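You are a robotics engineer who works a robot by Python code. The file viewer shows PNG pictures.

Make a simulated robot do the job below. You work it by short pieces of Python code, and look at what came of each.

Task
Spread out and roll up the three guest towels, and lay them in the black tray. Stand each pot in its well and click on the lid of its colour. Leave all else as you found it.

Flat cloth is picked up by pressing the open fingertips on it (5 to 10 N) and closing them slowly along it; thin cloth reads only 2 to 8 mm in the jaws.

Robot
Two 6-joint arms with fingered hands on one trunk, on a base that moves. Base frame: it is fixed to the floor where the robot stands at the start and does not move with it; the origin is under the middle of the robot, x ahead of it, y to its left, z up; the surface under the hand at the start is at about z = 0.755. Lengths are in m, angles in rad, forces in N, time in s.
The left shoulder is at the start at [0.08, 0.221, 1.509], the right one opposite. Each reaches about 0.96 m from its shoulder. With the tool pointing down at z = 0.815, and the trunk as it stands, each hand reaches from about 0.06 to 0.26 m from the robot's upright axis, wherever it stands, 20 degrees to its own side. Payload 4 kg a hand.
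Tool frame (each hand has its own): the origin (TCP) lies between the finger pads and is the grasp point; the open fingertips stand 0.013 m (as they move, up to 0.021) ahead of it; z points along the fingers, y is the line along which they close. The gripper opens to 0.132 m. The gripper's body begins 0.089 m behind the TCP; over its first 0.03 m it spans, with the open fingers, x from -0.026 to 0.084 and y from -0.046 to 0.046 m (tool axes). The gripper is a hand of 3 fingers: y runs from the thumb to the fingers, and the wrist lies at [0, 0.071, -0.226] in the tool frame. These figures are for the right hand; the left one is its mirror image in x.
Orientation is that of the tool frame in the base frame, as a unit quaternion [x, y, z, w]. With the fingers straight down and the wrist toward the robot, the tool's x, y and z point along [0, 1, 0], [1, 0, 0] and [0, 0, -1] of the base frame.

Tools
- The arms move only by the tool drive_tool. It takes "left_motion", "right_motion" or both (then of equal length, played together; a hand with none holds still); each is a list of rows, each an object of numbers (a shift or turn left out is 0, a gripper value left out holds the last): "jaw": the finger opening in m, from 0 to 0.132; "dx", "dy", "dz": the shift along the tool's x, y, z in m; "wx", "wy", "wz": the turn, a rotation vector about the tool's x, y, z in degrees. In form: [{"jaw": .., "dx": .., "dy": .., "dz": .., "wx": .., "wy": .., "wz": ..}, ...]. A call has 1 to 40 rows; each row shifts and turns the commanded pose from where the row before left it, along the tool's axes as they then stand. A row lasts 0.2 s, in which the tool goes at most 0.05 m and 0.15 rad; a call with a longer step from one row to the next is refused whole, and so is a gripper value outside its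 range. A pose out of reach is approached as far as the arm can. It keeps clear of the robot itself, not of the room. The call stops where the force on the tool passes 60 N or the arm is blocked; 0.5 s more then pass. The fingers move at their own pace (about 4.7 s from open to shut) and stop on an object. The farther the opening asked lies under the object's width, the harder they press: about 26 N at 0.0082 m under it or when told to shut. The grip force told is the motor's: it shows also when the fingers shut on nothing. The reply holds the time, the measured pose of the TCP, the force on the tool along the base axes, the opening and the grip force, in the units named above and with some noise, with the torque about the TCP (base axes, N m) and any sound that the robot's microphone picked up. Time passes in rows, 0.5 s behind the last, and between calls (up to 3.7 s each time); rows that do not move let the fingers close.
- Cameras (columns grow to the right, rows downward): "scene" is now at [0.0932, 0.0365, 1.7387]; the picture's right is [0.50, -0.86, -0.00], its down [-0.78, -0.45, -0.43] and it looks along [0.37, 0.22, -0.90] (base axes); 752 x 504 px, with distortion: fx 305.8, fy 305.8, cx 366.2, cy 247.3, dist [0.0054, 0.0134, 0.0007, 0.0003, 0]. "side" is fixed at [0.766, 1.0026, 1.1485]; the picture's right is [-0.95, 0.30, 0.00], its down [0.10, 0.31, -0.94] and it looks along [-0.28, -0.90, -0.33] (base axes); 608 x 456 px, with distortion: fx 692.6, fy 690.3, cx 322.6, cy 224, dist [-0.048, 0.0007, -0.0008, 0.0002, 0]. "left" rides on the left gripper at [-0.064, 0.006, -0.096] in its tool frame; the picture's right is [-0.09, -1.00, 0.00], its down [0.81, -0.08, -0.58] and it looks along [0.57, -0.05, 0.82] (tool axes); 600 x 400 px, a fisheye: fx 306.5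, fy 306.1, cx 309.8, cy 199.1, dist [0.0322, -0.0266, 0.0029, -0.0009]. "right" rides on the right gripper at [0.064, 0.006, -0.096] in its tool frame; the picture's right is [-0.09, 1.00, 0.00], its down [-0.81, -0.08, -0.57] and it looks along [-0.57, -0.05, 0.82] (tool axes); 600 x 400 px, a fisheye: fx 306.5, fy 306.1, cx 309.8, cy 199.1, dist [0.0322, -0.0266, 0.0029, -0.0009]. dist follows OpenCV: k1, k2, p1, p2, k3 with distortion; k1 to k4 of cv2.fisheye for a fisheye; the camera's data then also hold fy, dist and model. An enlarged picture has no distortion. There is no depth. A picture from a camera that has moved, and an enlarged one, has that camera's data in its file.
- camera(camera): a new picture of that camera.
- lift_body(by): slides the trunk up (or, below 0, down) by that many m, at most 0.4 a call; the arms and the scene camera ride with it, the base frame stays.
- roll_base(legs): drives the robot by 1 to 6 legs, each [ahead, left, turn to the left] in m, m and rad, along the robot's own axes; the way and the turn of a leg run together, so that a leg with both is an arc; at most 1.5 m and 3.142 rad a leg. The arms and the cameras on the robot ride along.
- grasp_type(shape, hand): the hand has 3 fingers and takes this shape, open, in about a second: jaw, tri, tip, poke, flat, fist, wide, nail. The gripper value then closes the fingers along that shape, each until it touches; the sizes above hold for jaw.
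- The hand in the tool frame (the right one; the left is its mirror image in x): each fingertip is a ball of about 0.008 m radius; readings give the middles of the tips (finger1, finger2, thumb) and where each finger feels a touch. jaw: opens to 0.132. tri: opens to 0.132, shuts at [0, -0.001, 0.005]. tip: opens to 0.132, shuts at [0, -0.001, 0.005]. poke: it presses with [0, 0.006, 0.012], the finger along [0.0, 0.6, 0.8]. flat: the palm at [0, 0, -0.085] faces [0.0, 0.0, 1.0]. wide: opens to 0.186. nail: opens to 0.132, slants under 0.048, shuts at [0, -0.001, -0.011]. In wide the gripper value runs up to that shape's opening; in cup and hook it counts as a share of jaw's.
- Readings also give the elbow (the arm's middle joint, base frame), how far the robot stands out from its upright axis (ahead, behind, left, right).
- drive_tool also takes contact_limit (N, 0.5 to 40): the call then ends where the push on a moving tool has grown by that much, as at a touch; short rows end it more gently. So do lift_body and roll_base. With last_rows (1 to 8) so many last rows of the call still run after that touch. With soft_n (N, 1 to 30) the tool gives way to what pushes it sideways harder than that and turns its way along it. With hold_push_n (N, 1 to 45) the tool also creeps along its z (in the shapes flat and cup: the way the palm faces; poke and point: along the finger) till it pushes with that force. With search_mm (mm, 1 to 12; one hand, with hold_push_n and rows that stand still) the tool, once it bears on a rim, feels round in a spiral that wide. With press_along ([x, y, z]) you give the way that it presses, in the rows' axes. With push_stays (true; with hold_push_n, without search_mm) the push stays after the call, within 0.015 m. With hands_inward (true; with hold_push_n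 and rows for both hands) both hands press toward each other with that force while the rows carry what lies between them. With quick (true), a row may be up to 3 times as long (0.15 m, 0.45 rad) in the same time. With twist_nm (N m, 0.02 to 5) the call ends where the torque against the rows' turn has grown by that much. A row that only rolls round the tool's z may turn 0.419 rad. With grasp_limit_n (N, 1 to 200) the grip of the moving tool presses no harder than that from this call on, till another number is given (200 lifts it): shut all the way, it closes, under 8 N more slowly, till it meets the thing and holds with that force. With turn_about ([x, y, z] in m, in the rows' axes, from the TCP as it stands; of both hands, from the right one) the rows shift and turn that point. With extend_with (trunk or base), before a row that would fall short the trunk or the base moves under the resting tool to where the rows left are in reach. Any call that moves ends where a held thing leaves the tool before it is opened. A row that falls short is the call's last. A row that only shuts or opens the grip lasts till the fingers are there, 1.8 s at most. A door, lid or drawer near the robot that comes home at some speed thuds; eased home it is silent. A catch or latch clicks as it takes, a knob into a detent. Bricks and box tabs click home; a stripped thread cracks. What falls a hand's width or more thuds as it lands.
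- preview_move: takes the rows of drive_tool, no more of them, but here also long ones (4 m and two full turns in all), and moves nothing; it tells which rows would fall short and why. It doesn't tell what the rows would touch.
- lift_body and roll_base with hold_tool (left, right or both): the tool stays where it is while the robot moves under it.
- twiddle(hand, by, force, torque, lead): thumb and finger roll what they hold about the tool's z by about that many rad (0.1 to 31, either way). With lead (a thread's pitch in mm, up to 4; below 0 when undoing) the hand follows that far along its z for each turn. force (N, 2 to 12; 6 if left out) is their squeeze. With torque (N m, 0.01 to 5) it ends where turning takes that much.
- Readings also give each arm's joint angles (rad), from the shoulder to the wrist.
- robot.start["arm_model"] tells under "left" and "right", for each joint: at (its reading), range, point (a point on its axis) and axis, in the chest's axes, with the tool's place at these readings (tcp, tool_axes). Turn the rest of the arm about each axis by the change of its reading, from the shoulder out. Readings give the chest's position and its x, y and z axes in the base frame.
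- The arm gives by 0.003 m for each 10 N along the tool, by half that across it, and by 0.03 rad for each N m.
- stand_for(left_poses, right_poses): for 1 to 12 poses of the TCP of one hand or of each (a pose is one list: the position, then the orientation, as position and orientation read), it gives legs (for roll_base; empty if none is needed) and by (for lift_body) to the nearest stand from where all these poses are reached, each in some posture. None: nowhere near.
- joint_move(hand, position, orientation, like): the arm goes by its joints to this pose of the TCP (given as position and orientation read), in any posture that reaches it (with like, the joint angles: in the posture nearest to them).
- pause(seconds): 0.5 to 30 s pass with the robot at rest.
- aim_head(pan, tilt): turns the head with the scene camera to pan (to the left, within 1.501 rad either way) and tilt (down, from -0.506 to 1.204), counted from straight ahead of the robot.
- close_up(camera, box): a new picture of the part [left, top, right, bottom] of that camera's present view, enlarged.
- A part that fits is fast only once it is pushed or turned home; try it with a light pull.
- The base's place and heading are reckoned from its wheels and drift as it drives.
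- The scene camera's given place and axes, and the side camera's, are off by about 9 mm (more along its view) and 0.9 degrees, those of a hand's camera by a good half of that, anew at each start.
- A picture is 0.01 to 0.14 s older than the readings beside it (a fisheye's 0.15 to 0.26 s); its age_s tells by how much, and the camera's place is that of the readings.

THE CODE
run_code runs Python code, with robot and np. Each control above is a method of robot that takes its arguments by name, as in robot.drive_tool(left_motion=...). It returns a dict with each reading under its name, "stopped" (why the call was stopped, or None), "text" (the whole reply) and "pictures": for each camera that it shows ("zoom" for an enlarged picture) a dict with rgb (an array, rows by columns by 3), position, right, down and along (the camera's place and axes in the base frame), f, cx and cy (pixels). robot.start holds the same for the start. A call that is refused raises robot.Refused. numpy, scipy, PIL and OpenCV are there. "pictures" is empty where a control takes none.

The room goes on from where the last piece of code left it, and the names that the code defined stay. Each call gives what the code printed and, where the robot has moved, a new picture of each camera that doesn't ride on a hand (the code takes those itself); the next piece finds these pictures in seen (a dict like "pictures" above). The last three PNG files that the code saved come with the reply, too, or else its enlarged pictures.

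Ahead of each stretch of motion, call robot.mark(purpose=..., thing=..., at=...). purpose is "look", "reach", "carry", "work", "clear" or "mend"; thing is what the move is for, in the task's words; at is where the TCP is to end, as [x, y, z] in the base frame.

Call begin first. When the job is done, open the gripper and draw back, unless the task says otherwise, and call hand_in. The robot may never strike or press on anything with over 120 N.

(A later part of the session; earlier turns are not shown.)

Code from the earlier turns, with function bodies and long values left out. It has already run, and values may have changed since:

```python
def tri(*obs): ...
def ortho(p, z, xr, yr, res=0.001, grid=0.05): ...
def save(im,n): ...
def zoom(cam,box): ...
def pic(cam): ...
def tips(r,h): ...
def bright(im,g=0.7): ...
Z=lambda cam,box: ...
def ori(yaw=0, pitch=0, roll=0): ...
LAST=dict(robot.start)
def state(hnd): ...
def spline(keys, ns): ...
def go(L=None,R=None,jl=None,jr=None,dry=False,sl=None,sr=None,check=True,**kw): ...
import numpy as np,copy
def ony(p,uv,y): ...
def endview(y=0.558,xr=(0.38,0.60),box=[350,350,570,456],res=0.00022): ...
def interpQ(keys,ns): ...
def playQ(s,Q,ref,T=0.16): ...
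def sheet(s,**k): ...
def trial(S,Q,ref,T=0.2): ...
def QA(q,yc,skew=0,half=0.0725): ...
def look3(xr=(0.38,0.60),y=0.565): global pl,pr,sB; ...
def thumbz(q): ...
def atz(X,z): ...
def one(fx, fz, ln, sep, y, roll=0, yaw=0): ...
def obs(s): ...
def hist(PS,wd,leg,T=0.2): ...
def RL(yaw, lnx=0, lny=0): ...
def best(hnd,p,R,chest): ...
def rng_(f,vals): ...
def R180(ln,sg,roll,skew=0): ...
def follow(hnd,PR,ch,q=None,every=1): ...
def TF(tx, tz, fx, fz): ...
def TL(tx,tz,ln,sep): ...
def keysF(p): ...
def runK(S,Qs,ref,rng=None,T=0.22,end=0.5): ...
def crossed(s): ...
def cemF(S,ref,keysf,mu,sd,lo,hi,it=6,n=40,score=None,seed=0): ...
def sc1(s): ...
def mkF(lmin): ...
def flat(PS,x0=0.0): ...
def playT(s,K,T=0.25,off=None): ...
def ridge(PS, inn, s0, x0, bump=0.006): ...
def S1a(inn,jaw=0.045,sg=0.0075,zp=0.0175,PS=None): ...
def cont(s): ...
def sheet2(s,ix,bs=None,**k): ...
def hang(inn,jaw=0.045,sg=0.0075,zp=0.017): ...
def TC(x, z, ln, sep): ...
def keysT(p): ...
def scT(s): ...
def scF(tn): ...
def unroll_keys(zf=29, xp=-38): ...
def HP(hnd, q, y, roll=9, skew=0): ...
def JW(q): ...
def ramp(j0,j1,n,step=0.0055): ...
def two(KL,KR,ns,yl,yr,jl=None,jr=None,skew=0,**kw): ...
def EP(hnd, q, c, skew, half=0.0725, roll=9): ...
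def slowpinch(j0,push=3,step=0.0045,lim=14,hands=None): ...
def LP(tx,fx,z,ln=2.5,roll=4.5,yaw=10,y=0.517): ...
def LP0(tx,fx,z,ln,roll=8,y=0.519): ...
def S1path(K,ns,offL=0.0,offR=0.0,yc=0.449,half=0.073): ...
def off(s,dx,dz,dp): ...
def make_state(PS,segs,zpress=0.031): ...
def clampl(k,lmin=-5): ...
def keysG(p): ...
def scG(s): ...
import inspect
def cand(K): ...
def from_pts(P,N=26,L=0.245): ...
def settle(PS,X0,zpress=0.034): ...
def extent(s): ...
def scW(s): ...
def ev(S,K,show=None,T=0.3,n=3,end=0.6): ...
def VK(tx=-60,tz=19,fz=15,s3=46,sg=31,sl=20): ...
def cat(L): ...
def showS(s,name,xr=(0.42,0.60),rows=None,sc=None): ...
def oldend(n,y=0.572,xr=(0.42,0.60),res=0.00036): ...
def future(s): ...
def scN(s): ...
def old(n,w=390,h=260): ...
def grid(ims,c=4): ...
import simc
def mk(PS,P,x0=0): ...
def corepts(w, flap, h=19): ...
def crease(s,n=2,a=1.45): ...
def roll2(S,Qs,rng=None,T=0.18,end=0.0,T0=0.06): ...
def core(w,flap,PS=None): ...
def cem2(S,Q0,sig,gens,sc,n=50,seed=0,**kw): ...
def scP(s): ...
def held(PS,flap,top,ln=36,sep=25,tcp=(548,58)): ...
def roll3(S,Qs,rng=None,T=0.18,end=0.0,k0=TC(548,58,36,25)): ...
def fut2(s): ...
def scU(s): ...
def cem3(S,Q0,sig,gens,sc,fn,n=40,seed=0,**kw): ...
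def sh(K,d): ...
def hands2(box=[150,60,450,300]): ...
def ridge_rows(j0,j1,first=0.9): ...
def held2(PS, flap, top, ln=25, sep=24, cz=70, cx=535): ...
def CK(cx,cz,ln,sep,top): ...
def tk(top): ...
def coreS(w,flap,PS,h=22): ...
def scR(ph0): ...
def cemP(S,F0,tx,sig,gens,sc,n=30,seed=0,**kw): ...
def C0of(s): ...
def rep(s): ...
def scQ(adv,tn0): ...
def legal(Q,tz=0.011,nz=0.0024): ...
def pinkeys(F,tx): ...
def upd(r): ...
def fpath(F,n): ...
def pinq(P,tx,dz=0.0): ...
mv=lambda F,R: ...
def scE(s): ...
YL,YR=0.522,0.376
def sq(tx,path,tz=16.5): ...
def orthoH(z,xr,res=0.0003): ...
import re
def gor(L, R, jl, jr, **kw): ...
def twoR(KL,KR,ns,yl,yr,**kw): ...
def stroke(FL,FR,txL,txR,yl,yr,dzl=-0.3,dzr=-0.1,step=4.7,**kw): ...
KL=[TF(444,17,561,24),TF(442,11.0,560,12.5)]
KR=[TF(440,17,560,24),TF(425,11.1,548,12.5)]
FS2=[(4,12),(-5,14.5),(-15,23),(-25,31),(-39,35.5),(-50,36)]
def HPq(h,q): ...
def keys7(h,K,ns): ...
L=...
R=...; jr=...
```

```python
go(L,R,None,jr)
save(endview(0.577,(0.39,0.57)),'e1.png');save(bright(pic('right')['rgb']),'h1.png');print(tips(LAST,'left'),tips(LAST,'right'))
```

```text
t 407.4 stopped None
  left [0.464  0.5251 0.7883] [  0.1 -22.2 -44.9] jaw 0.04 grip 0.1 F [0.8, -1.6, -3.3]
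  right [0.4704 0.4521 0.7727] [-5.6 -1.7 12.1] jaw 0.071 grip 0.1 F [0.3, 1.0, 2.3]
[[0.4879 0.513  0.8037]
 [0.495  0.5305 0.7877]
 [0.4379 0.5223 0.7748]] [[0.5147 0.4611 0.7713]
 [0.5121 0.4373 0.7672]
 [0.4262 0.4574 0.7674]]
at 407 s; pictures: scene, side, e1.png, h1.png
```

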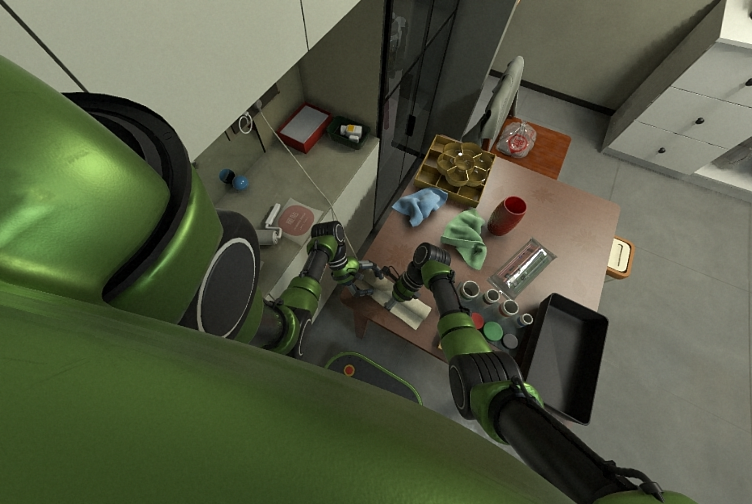

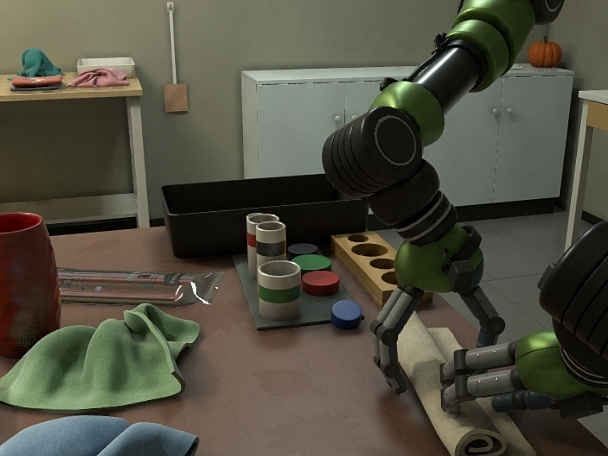

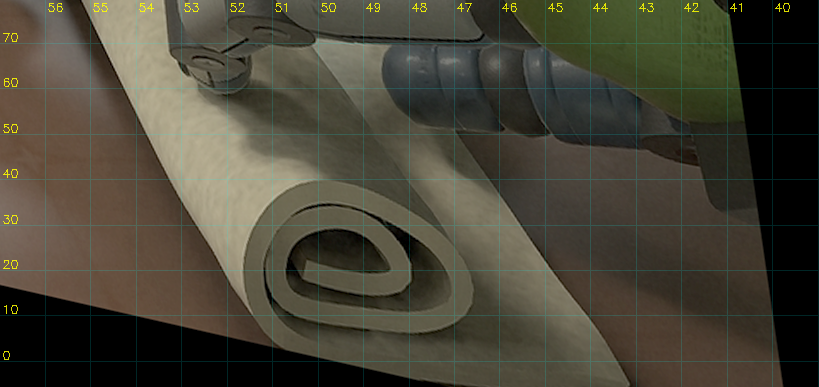

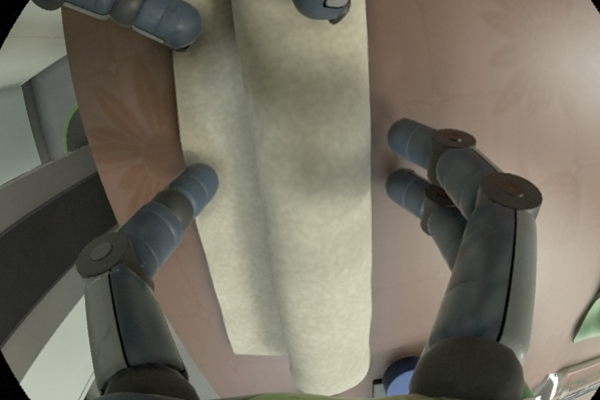

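```python
robot.mark(purpose='work',thing='beige guest towel',at=[0.435,0.455,0.785])
ex=(0.453,12,-5.5)
R,jr=keys7('right',[TF(426,11.6,514,14.3)+ex,TF(426,12,501,14.8)+ex,TF(426,13,490,18)+ex,TF(424,14,479,26)+ex,TF(414,15,461,34.5)+ex],[3,2,3,3])
s0=state('left');L=spline([s0,s0+np.array([-0.005,0.025,0.035,0,0,0]),np.r_[0.48,0.60,0.87,0,-31,-30],np.r_[0.52,0.62,0.905,0,-36,-14]],[2,4,5])
gor(L,R,None,jr)
save(endview(0.577,(0.39,0.57)),'e1.png');save(bright(pic('right')['rgb']),'h1.png');print(tips(LAST,'right'))
sB=Z('scene',[345,235,460,335]);save(ortho(sB,0.775,(0.36,0.54),(0.28,0.62),0.0004,0.02),'o1.png')
```

```text
t 410.3 stopped None
  left [0.5204 0.6203 0.9048] [ -0.  -36.2 -14. ] jaw 0.04 grip 0.0 F [-0.1, -1.4, -0.4]
  right [0.4357 0.4528 0.7835] [ -5.6 -22.2  11.7] jaw 0.0335 grip 0.1 F [0.1, 0.2, 0.6]
[[0.4616 0.4638 0.7896]
 [0.4611 0.4393 0.7853]
 [0.4133 0.4558 0.7697]]
at 410 s; pictures: scene, side, e1.png, h1.png, o1.png
```

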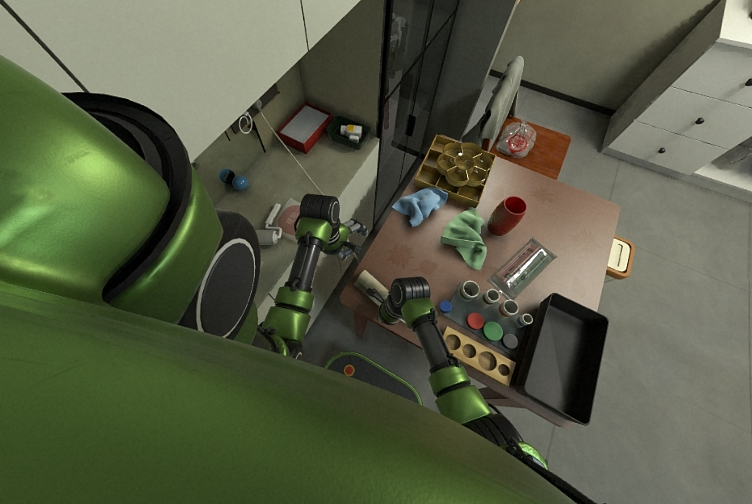

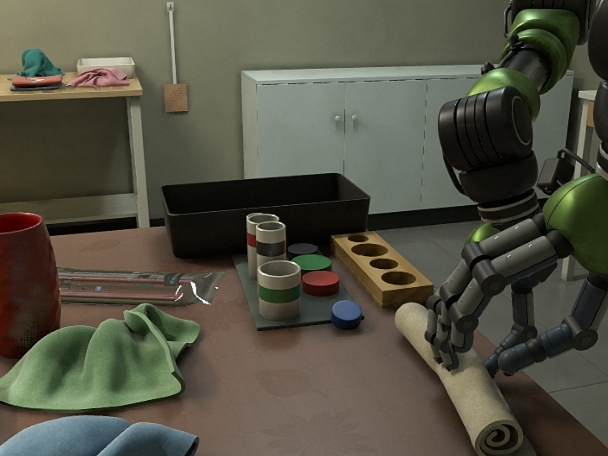

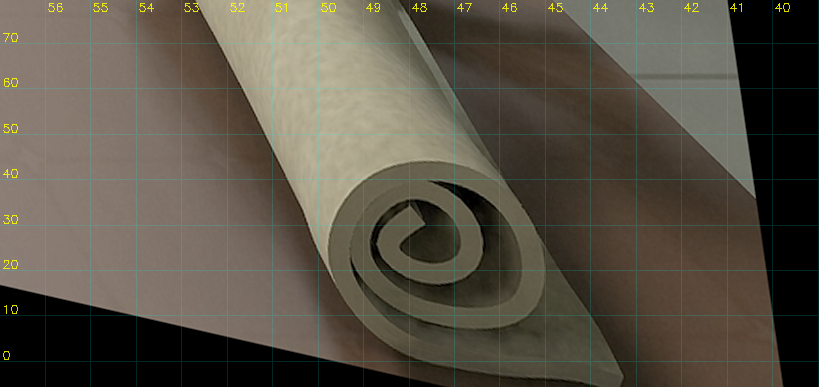

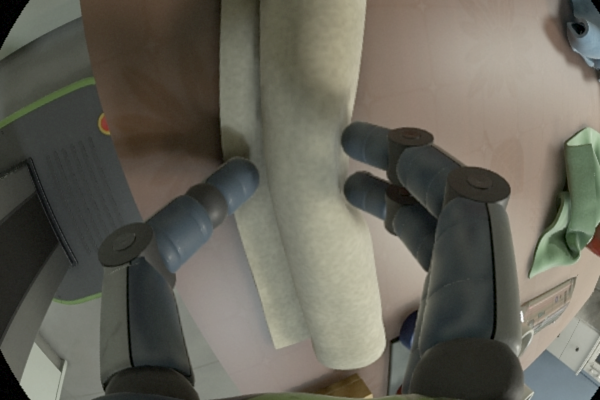

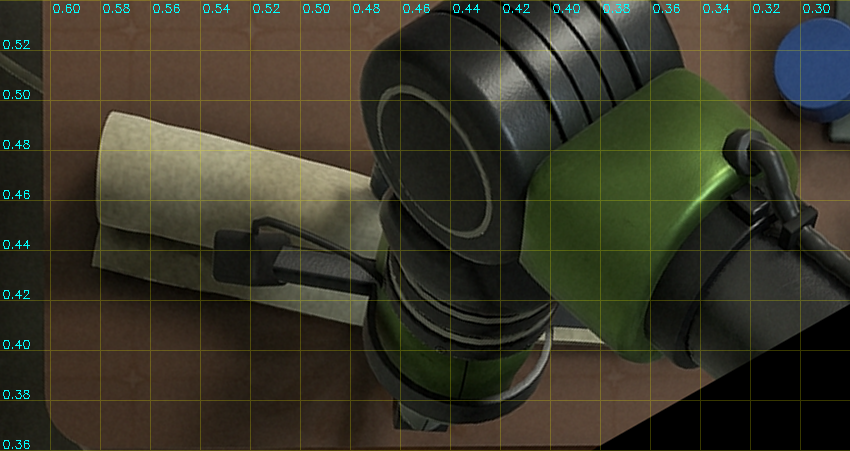

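```python
robot.mark(purpose='carry',thing='beige guest towel',at=[0.45,0.43,0.88])
R,jr=keys7('right',[TF(414,15,461,34.5)+ex,TF(406,17,449,37)+ex,TF(408,17,442,34)+ex],[2,3])
go(None,R,None,jr,grasp_limit_n=5)
save(bright(pic('right')['rgb']),'h1.png');save(endview(0.577,(0.39,0.57)),'e1.png');print(tips(LAST,'right'))
```

```text
t 411.8 stopped None
  right [0.4232 0.453  0.7853] [ -5.2 -26.9  12. ] jaw 0.0232 grip 5.0 F [0.0, -0.1, 0.8]
[[0.4398 0.4641 0.7909]
 [0.4402 0.4407 0.7871]
 [0.4096 0.4557 0.7758]]
at 412 s; pictures: scene, side, h1.png, e1.png
```

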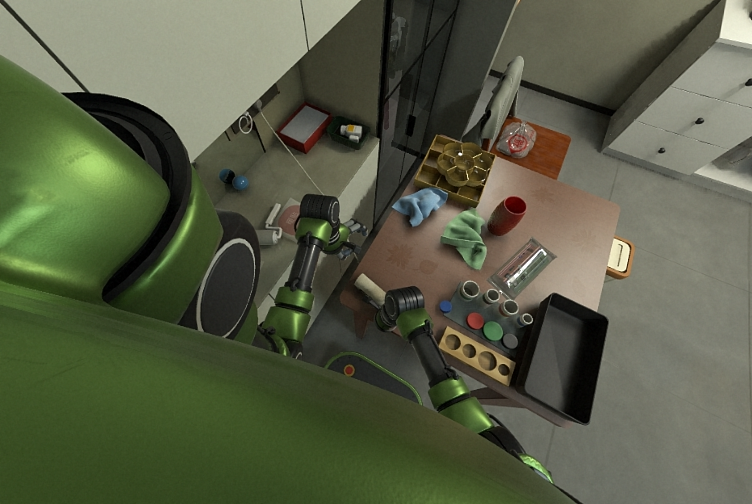

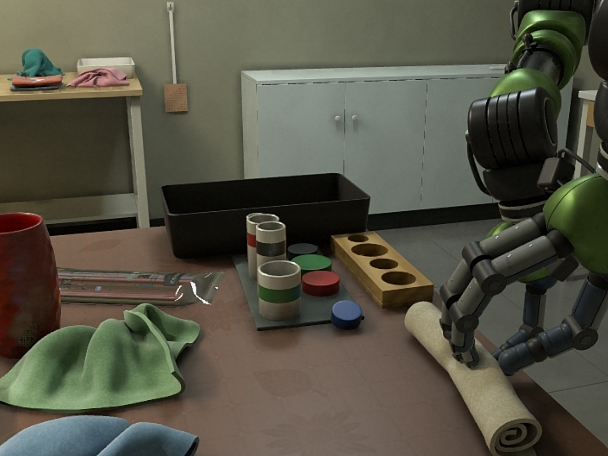

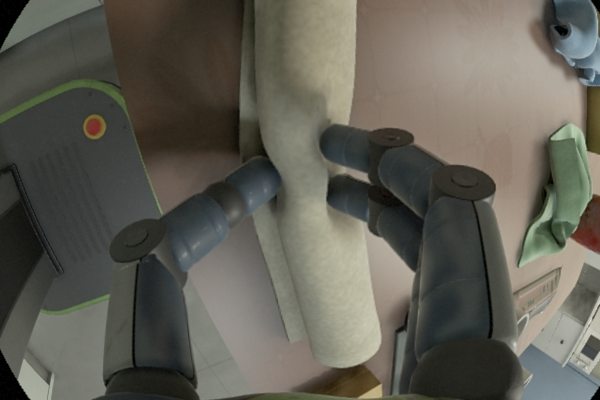

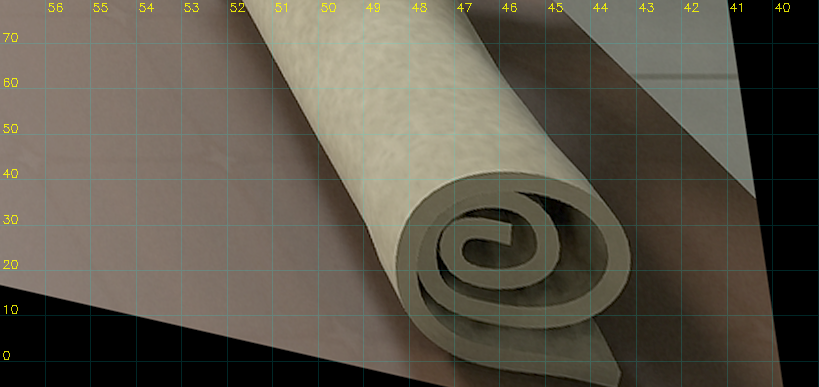

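```python
robot.mark(purpose='carry',thing='beige guest towel',at=[0.542,-0.075,0.92])
R=spline([state('right'),np.r_[0.435,0.45,0.84,-6,-28,12],np.r_[0.47,0.37,0.935,-22,-33,12],np.r_[0.525,0.15,0.965,-62,-34,12],np.r_[0.541,-0.03,0.955,-83,-35,12],np.r_[0.542,-0.075,0.925,-87,-35,12]],[3,4,6,5,3])
go(None,R,None,0.018)
save(bright(pic('right')['rgb']),'h1.png');save(bright(Z('side',[140,90,400,285])['rgb']),'e1.png');sT=Z('scene',[490,285,630,435]);save(bright(sT['rgb']),'t1.png')
```

```text
t 417.6 stopped None
  right [ 0.5422 -0.0755  0.9243] [-86.8 -34.8  12. ] jaw 0.0152 grip 1.0 F [-0.7, 0.3, 0.4]
at 419 s; pictures: scene, side, h1.png, e1.png, t1.png
```

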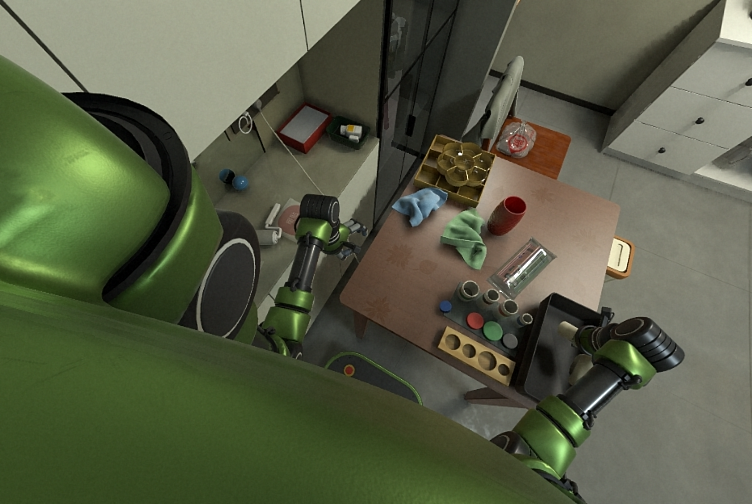

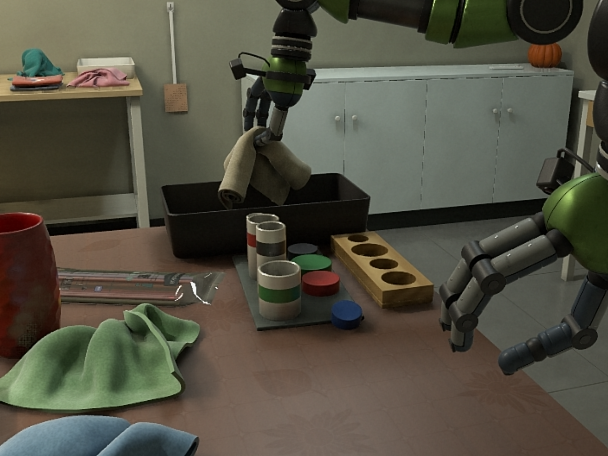

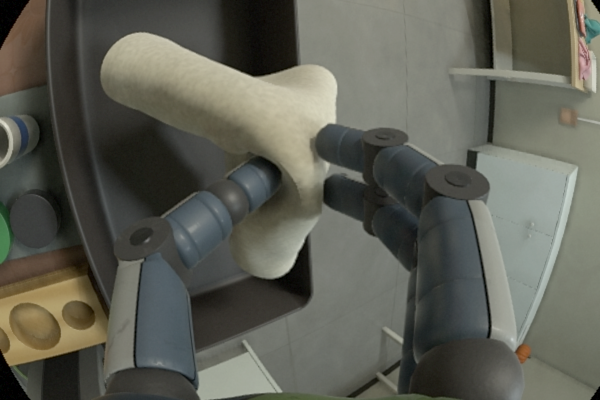

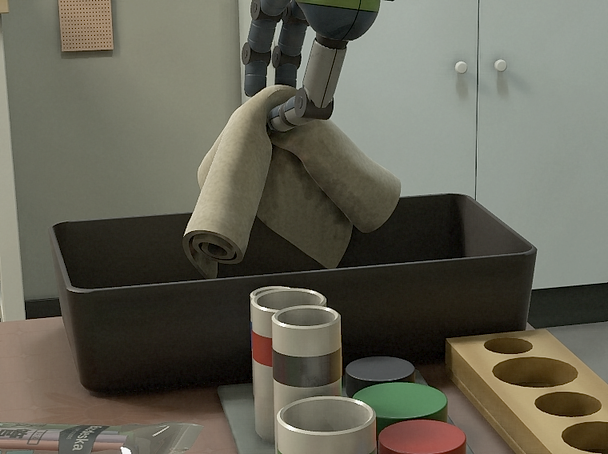

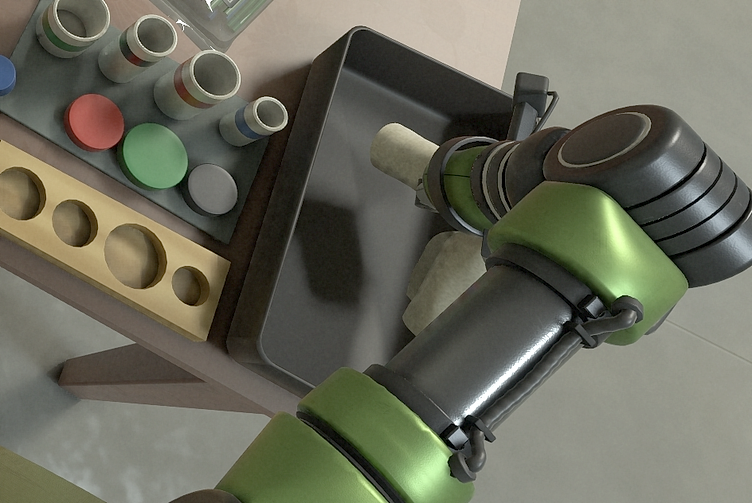

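```python
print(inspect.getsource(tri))
sD=Z('side',[140,90,400,285]);pr=pic('right')
print('far end',tri([(sD,(213,247)),(pr,(125,68)),(sT,(385,143))]))
print('near end',tri([(sD,(383,207)),(pr,(263,258))]))
print('near tail corner?',tri([(sD,(335,266)),(sT,(405,318))]))
save(bright(Z('side',[205,110,325,220])['rgb']),'e1.png');save(bright(zoom('right',[80,10,400,300])['rgb']),'h1.png')
```

```text
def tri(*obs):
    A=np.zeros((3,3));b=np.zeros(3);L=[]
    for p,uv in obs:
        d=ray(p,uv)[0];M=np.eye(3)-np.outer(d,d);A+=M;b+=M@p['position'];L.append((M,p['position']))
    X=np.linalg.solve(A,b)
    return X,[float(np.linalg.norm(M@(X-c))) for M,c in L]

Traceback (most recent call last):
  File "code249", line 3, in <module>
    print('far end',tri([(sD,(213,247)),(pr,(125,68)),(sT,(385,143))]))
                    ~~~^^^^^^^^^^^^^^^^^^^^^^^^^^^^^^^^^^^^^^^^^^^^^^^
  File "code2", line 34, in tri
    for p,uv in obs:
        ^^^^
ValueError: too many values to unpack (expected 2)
at 419 s; pictures: 914_zoom.png
```

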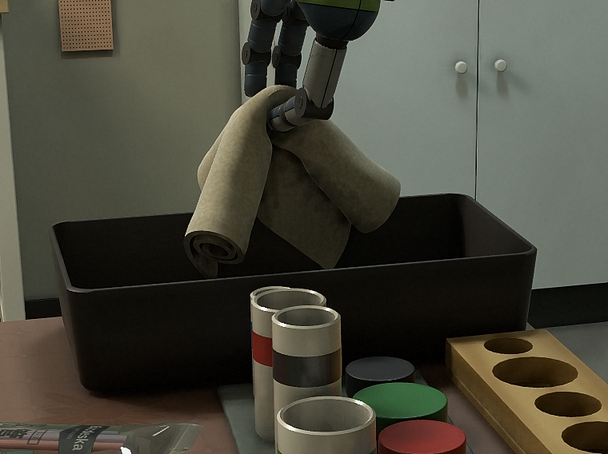

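```python
print('far end',tri((sD,(213,247)),(pr,(125,68)),(sT,(385,143))))
print('near end',tri((sD,(383,207)),(pr,(263,258))))
print('near tail corner?',tri((sD,(335,266)),(sT,(405,318))))
save(bright(Z('side',[205,110,325,220])['rgb']),'e1.png');save(bright(zoom('right',[80,10,400,300])['rgb']),'h1.png')
```

```text
far end (array([ 0.6014, -0.0176,  0.8369]), [0.0006696897744485329, 0.001096095065637607, 0.0013518717384976013])
near end (array([ 0.4632, -0.0882,  0.8365]), [0.00010830750613515644, 0.00010830750613528008])
near tail corner? (array([ 0.4924, -0.094 ,  0.7884]), [0.006994435241914136, 0.006994435241914287])
at 419 s; pictures: e1.png, h1.png
```

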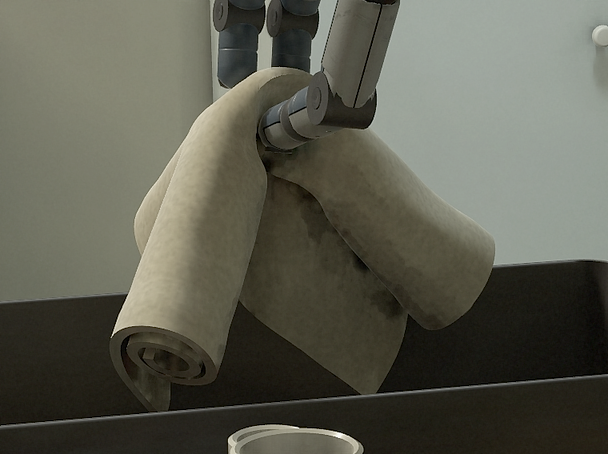

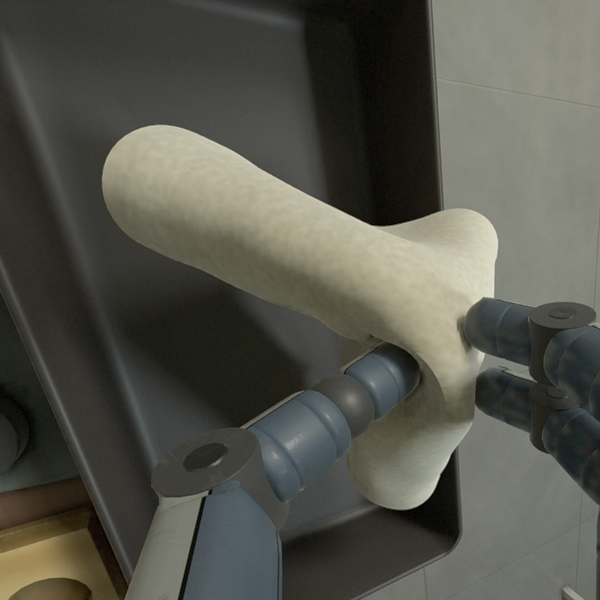

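```python
robot.mark(purpose='carry',thing='beige guest towel',at=[0.542,-0.06,0.825])
R=spline([state('right'),np.r_[0.542,-0.04,0.905,-107,-41,10],np.r_[0.542,-0.042,0.865,-108,-42,10],np.r_[0.542,-0.058,0.826,-102,-40,11]],[3,3,4])
go(None,R)
def trayview():
    global sT,pr
    pr=pic('right');save(bright(pr['rgb']),'h1.png');sT=Z('scene',[490,285,630,435]);save(bright(sT['rgb']),'t1.png')
trayview();save(bright(Z('side',[160,120,380,285])['rgb']),'e1.png')
```

```text
t 421.8 stopped None
  right [ 0.542  -0.0575  0.8264] [-102.3  -40.1   11.1] jaw 0.0152 grip 0.5 F [-1.2, 0.6, 0.8]
at 422 s; pictures: scene, side, h1.png, t1.png, e1.png
```

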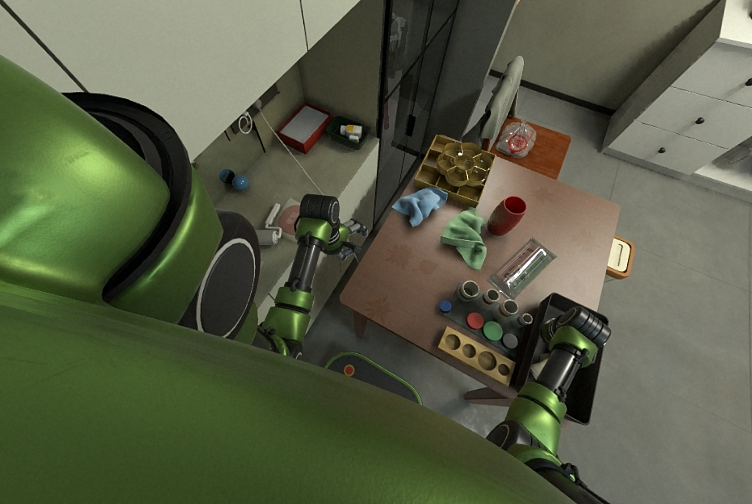

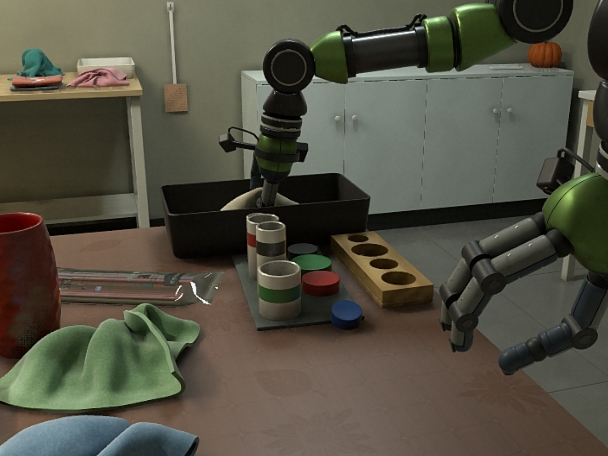

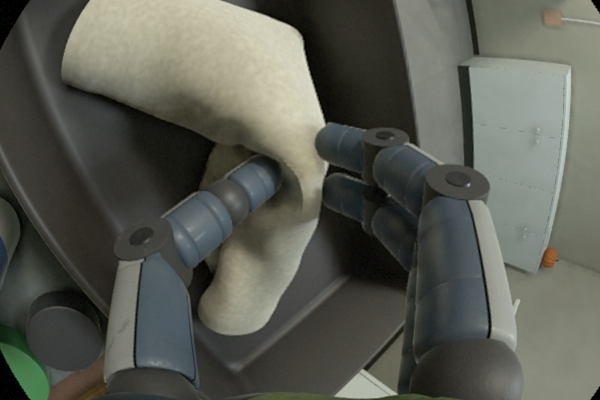

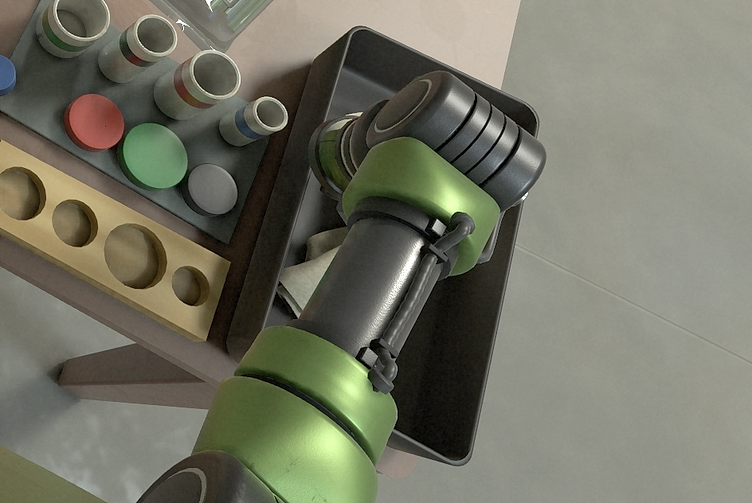

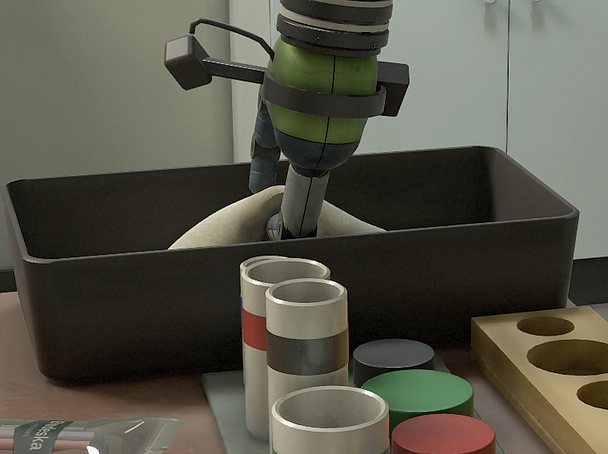

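```python
save(np.hstack([bright(ortho(pr,0.785,(0.38,0.72),(-0.15,0.05),0.0005,0.02)),bright(ortho(sT,0.775,(0.38,0.72),(-0.15,0.05),0.0005,0.02))]),'o1.png')
save(np.hstack([bright(zoom('right',[50,0,350,200])['rgb']),bright(zoom('right',[130,120,430,360])['rgb'])[:400]]),'h1.png') if False else None
a=bright(zoom('right',[50,0,400,350])['rgb']);save(a,'h1.png')
```

```text
at 422 s; pictures: o1.png, h1.png
```

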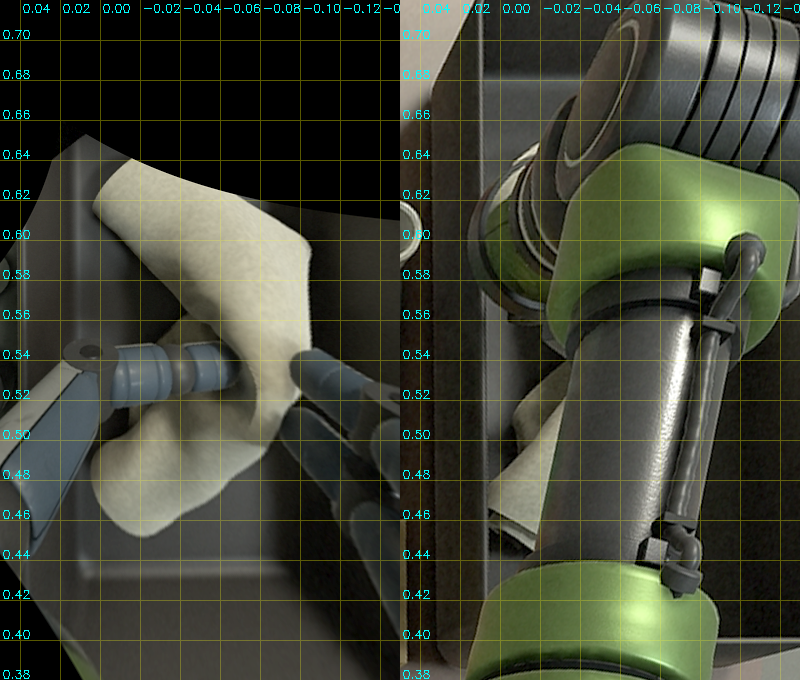

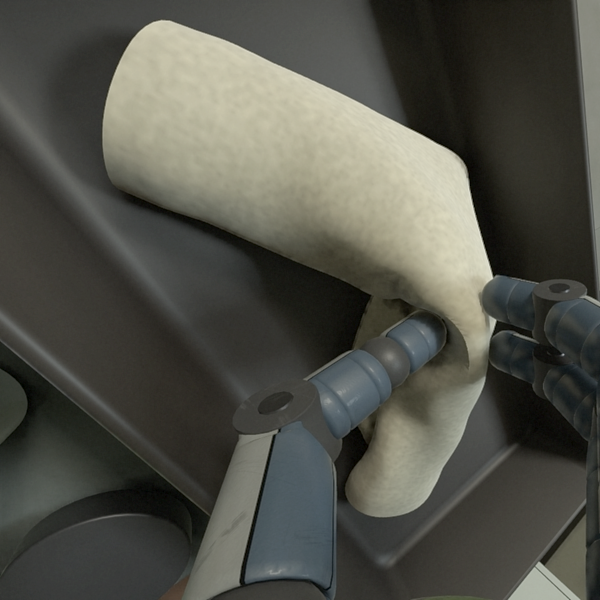

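```python
robot.mark(purpose='carry',thing='beige guest towel',at=[0.542,-0.094,0.789])
R=spline([state('right'),np.r_[0.542,-0.052,0.80,-94,-38,11],np.r_[0.542,-0.06,0.789,-90,-36,10],np.r_[0.542,-0.094,0.788,-90,-34,10]],[3,2,4])
go(None,R)
trayview();save(np.hstack([bright(ortho(pr,0.785,(0.38,0.72),(-0.15,0.05),0.0005,0.02)),bright(ortho(sT,0.78,(0.38,0.72),(-0.15,0.05),0.0005,0.02))]),'o1.png')
```

```text
t 424.2 stopped None
  right [ 0.5415 -0.0938  0.7882] [-90.  -34.   10.2] jaw 0.0155 grip 0.1 F [-0.8, 1.9, 3.0]
at 425 s; pictures: scene, side, h1.png, t1.png, o1.png
```

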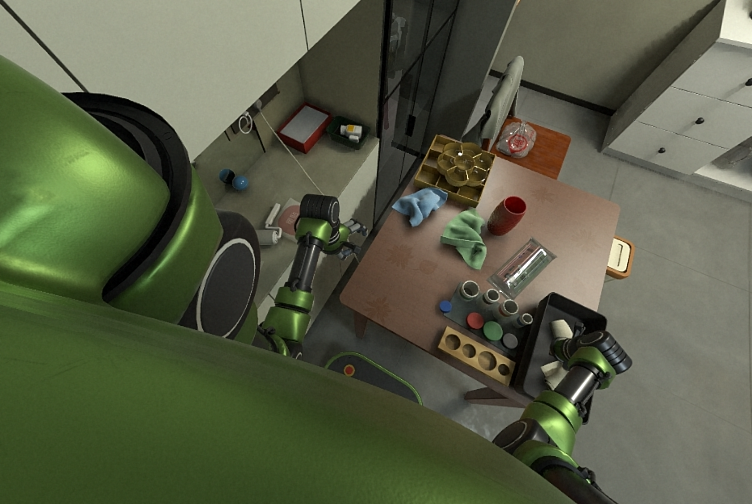

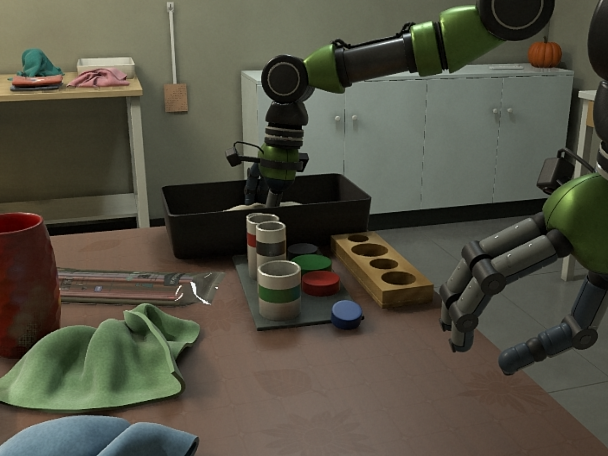

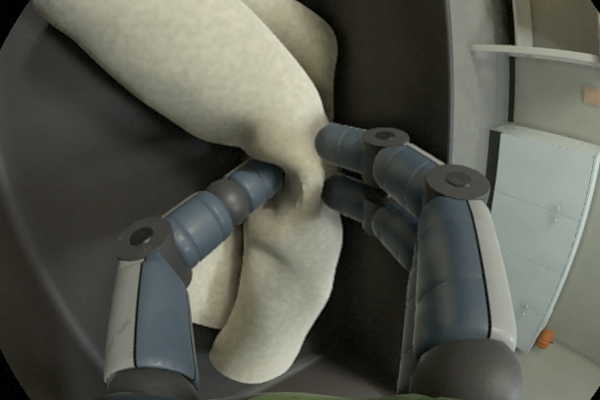

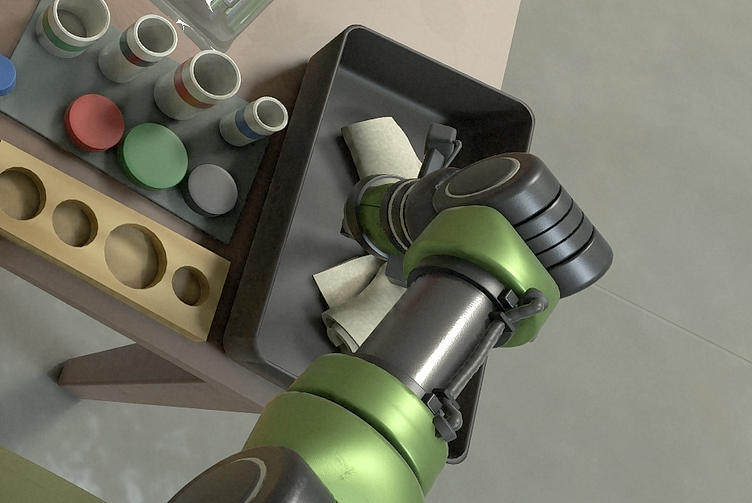

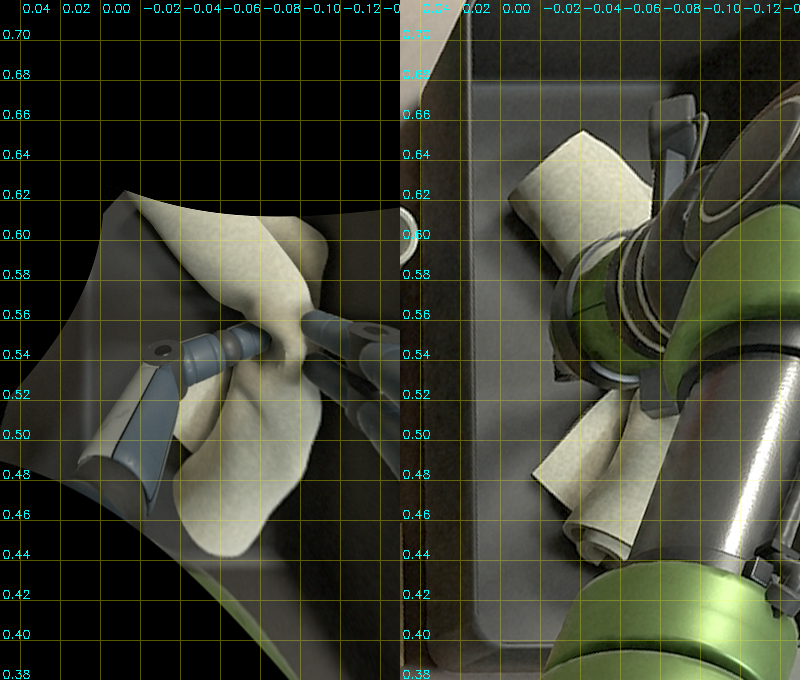

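```python
def HF(q,c,yaw,roll=0,z0=0.759):
    # q=(finger mm along the heading from c, finger mm over z0, lean, sep)
    a=np.radians(yaw);n=np.array([np.cos(a),np.sin(a)]);l=np.radians(q[2]);s=q[3]/1e3
    u=q[0]/1e3-s/2*np.cos(l)-0.0045*np.sin(l);z=z0+q[1]/1e3-s/2*np.sin(l)+0.0045*np.cos(l)
    return np.r_[np.array(c)+u*n,z,yaw,-q[2],roll]
print(tips(LAST,'right'))
robot.mark(purpose='clear',thing='beige guest towel',at=[0.56,-0.06,0.89])
c=(0.5415,0.0)
K=[TF(83,17,109.5,34.5),TF(66,18,108,37),TF(56,38,104,62),TF(46,100,94,124)]
Q=interpQ(K,[3,2,3]);go(None,[HF(q,c,-90,10) for q in Q],None,[JW(q) for q in Q])
trayview();save(np.hstack([bright(ortho(pr,0.785,(0.38,0.72),(-0.15,0.05),0.0005,0.02)),bright(ortho(sT,0.78,(0.38,0.72),(-0.15,0.05),0.0005,0.02))]),'o1.png')
```

```text
[[ 0.5544 -0.1071  0.7936]
 [ 0.5307 -0.1099  0.7913]
 [ 0.5418 -0.0831  0.7762]]
t 426.8 stopped None
  right [ 0.5417 -0.0681  0.8748] [-89.7 -26.7   9.7] jaw 0.0378 grip 0.0 F [-0.9, 0.3, 0.9]
at 427 s; pictures: scene, side, h1.png, t1.png, o1.png
```

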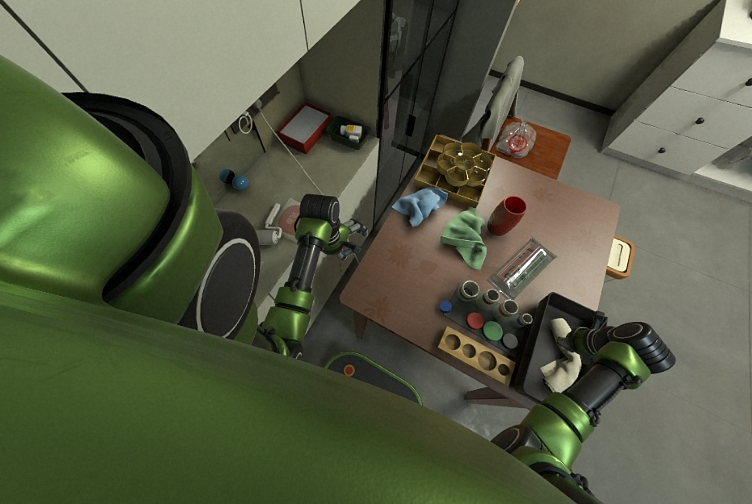

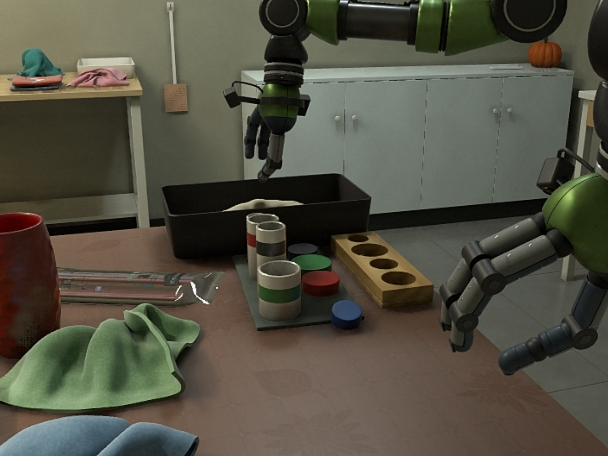

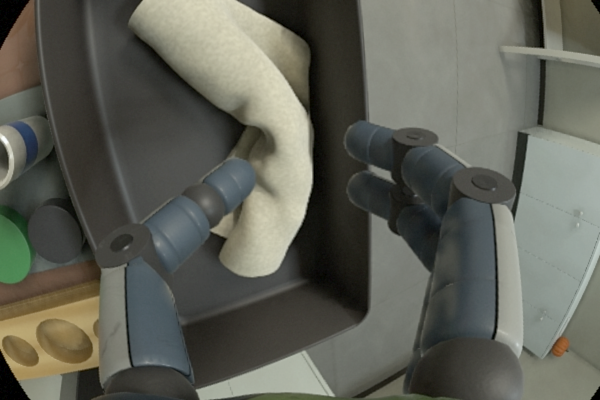

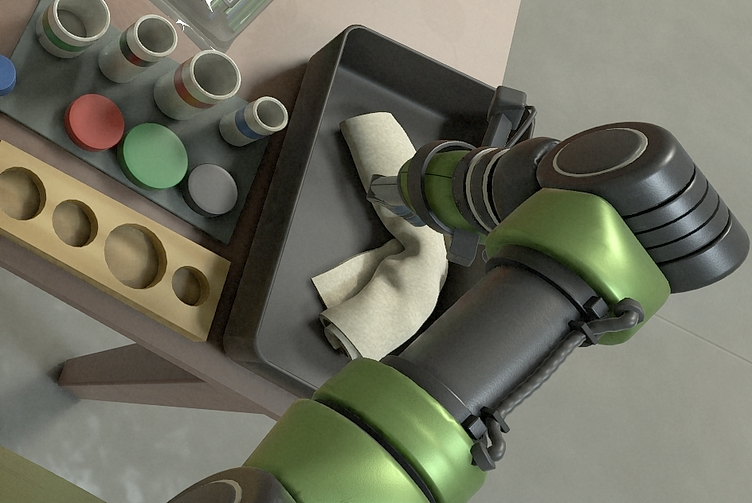

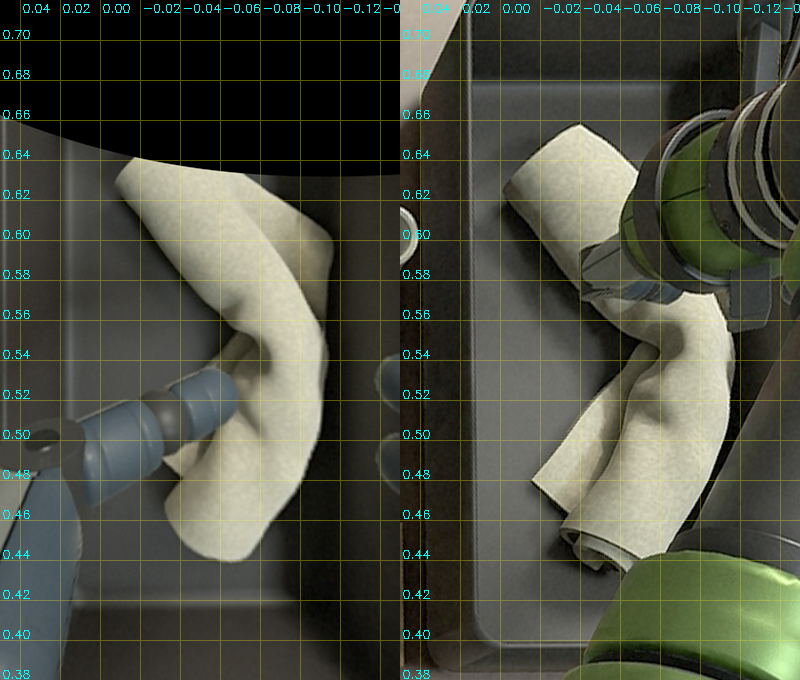

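```python
ch=np.array(LAST['chest position'])
for p,y in(((0.618,-0.042,0.778),-52),((0.637,-0.096,0.788),-88),((0.465,-0.058,0.778),-116),((0.45,-0.096,0.788),-92)):
    print(p,y,[(ln,rl,round(float(best('right',np.array(p),ori(y,-ln,rl),ch)[0]),2)) for ln in(0,15,34) for rl in(0,10)])
a=bright(zoom('right',[110,0,340,160])['rgb']);b=bright(Z('scene',[535,350,585,400])['rgb']);save(a,'h1.png');save(b,'t1.png')
sT=Z('scene',[490,285,630,435]);save(bright(ortho(sT,0.83,(0.36,0.72),(-0.16,0.06),0.0005,0.02)),'o1.png')
```

```text
(0.618, -0.042, 0.778) -52 [(0, 0, -9.0), (0, 10, -9.0), (15, 0, 0.48), (15, 10, 0.48), (34, 0, 0.67), (34, 10, 0.71)]
(0.637, -0.096, 0.788) -88 [(0, 0, -9.0), (0, 10, -9.0), (15, 0, -9.0), (15, 10, 0.64), (34, 0, 0.57), (34, 10, 0.83)]
(0.465, -0.058, 0.778) -116 [(0, 0, 0.46), (0, 10, 0.56), (15, 0, 0.58), (15, 10, 0.71), (34, 0, 0.7), (34, 10, 0.83)]
(0.45, -0.096, 0.788) -92 [(0, 0, 0.2), (0, 10, 0.25), (15, 0, 0.36), (15, 10, 0.44), (34, 0, 0.6), (34, 10, 0.71)]
at 427 s; pictures: h1.png, t1.png, o1.png
```

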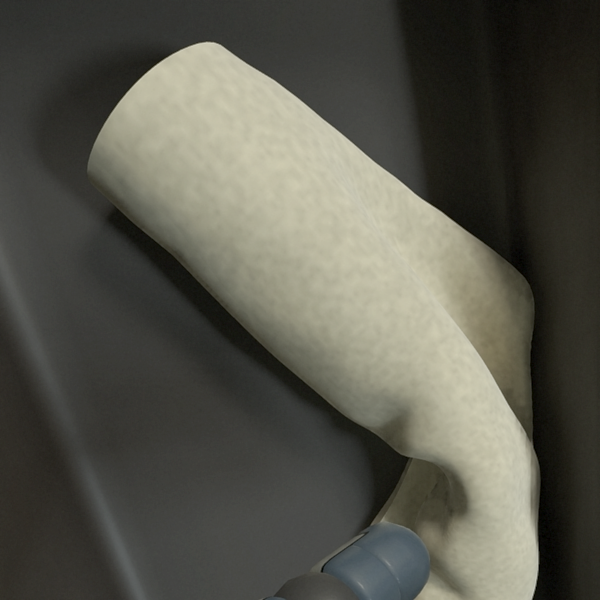

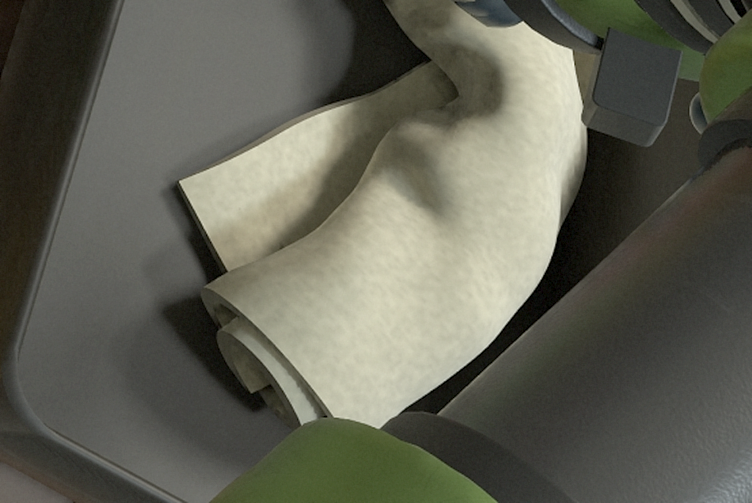

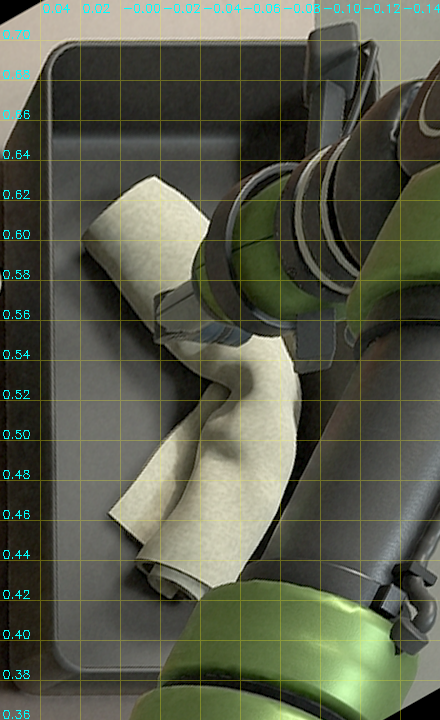

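```python
TRAY={'x':(0.3825,0.6995),'y':(-0.131,0.0365),'rim':0.83,'floor':0.759}
def spheres(h,s,op):
    i=int(op>=0.05);f=(op-simc.OP[i])/(simc.OP[i+1]-simc.OP[i]);F=simc.FJ[i]*(1-f)+simc.FJ[i+1]*f;T=simc.TJ[i]*(1-f)+simc.TJ[i+1]*f
    P=[]
    for x in(-0.012,0.012):
        ch_=[(0.022,-0.095)]+[tuple(a) for a in F]
        for (a,b,r) in zip(ch_[:-1],ch_[1:],(0.011,0.0105,0.009)):
            for u in(0.33,0.67,1):P.append((x,a[0]+(b[0]-a[0])*u,a[1]+(b[1]-a[1])*u,r))
    ch_=[(-0.022,-0.095)]+[tuple(a) for a in T]
    for (a,b,r) in zip(ch_[:-1],ch_[1:],(0.0125,0.0095)):
        for u in(0.25,0.5,0.75,1):P.append((0,a[0]+(b[0]-a[0])*u,a[1]+(b[1]-a[1])*u,r))
    sg=1 if h=='right' else -1
    P+=[(0,0.012,-0.115,0.036),(0,-0.012,-0.115,0.036),(sg*0.064,0.006,-0.099,0.02),(sg*0.04,0.006,-0.11,0.012),(0,0.02,-0.15,0.042),(-sg*0.04,0.01,-0.13,0.018)]
    P=np.array(P);return np.array(s[:3])+P[:,:3]@ori(*s[3:6]).T,P[:,3]
def trayclear(h,poses,jaws):
    worst=(9,)
    for k,(s,op) in enumerate(zip(poses,np.broadcast_to(jaws,len(poses)))):
        C,r=spheres(h,s,op);zc=np.clip(C[:,2],0.759,0.83);ins=0.003+0.006*(0.83-zc)/0.071
        d=np.min([C[:,0]-TRAY['x'][0]-ins,TRAY['x'][1]-ins-C[:,0],C[:,1]-TRAY['y'][0]-ins,TRAY['y'][1]-ins-C[:,1]],0)
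        dd=np.hypot(np.where(d<-0.003,-d-0.003,np.maximum(d,0)),C[:,2]-zc)-r;j=dd.argmin()
        if dd[j]<worst[0]:worst=(round(float(dd[j]),4),k,j,np.round(C[j],3))
    return worst
def keysF(K,ns):
    # keys: (f,fz,lean,sep,cx,cy,yaw,roll)
    Q=interpQ(K,ns);return [HF(q[:4],q[4:6],q[6],q[7]) for q in Q],[JW(q) for q in Q]
cF=(0.621,-0.043,-52,14)
K=[TF(-24,100,24,124)+(0.5415,-0.07,-90,10),TF(-32,82,36,102)+(0.60,-0.055,-62,14),TF(-40,50,42,67)+cF,TF(-40,12.5,42,27)+cF]
R,jr=keysF(K,[4,3,3]);print(trayclear('right',R,jr));go(None,R,None,jr,dry=True)
```

```text
(0.0212, 9, np.int64(21), array([ 0.574, -0.001,  0.818]))
right margin,row,joint (np.float64(0.25), 4, 4) max step 0.14 end q [ 0.49  0.5   0.63  0.38 -1.56  0.22]
11 rows; every row is in reach
right fingertips at the last pose, as now bent (base frame): [[0.648, -0.056, 0.786], [0.63, -0.071, 0.78], [0.606, -0.022, 0.774]]
at 427 s; pictures: scene, side
```

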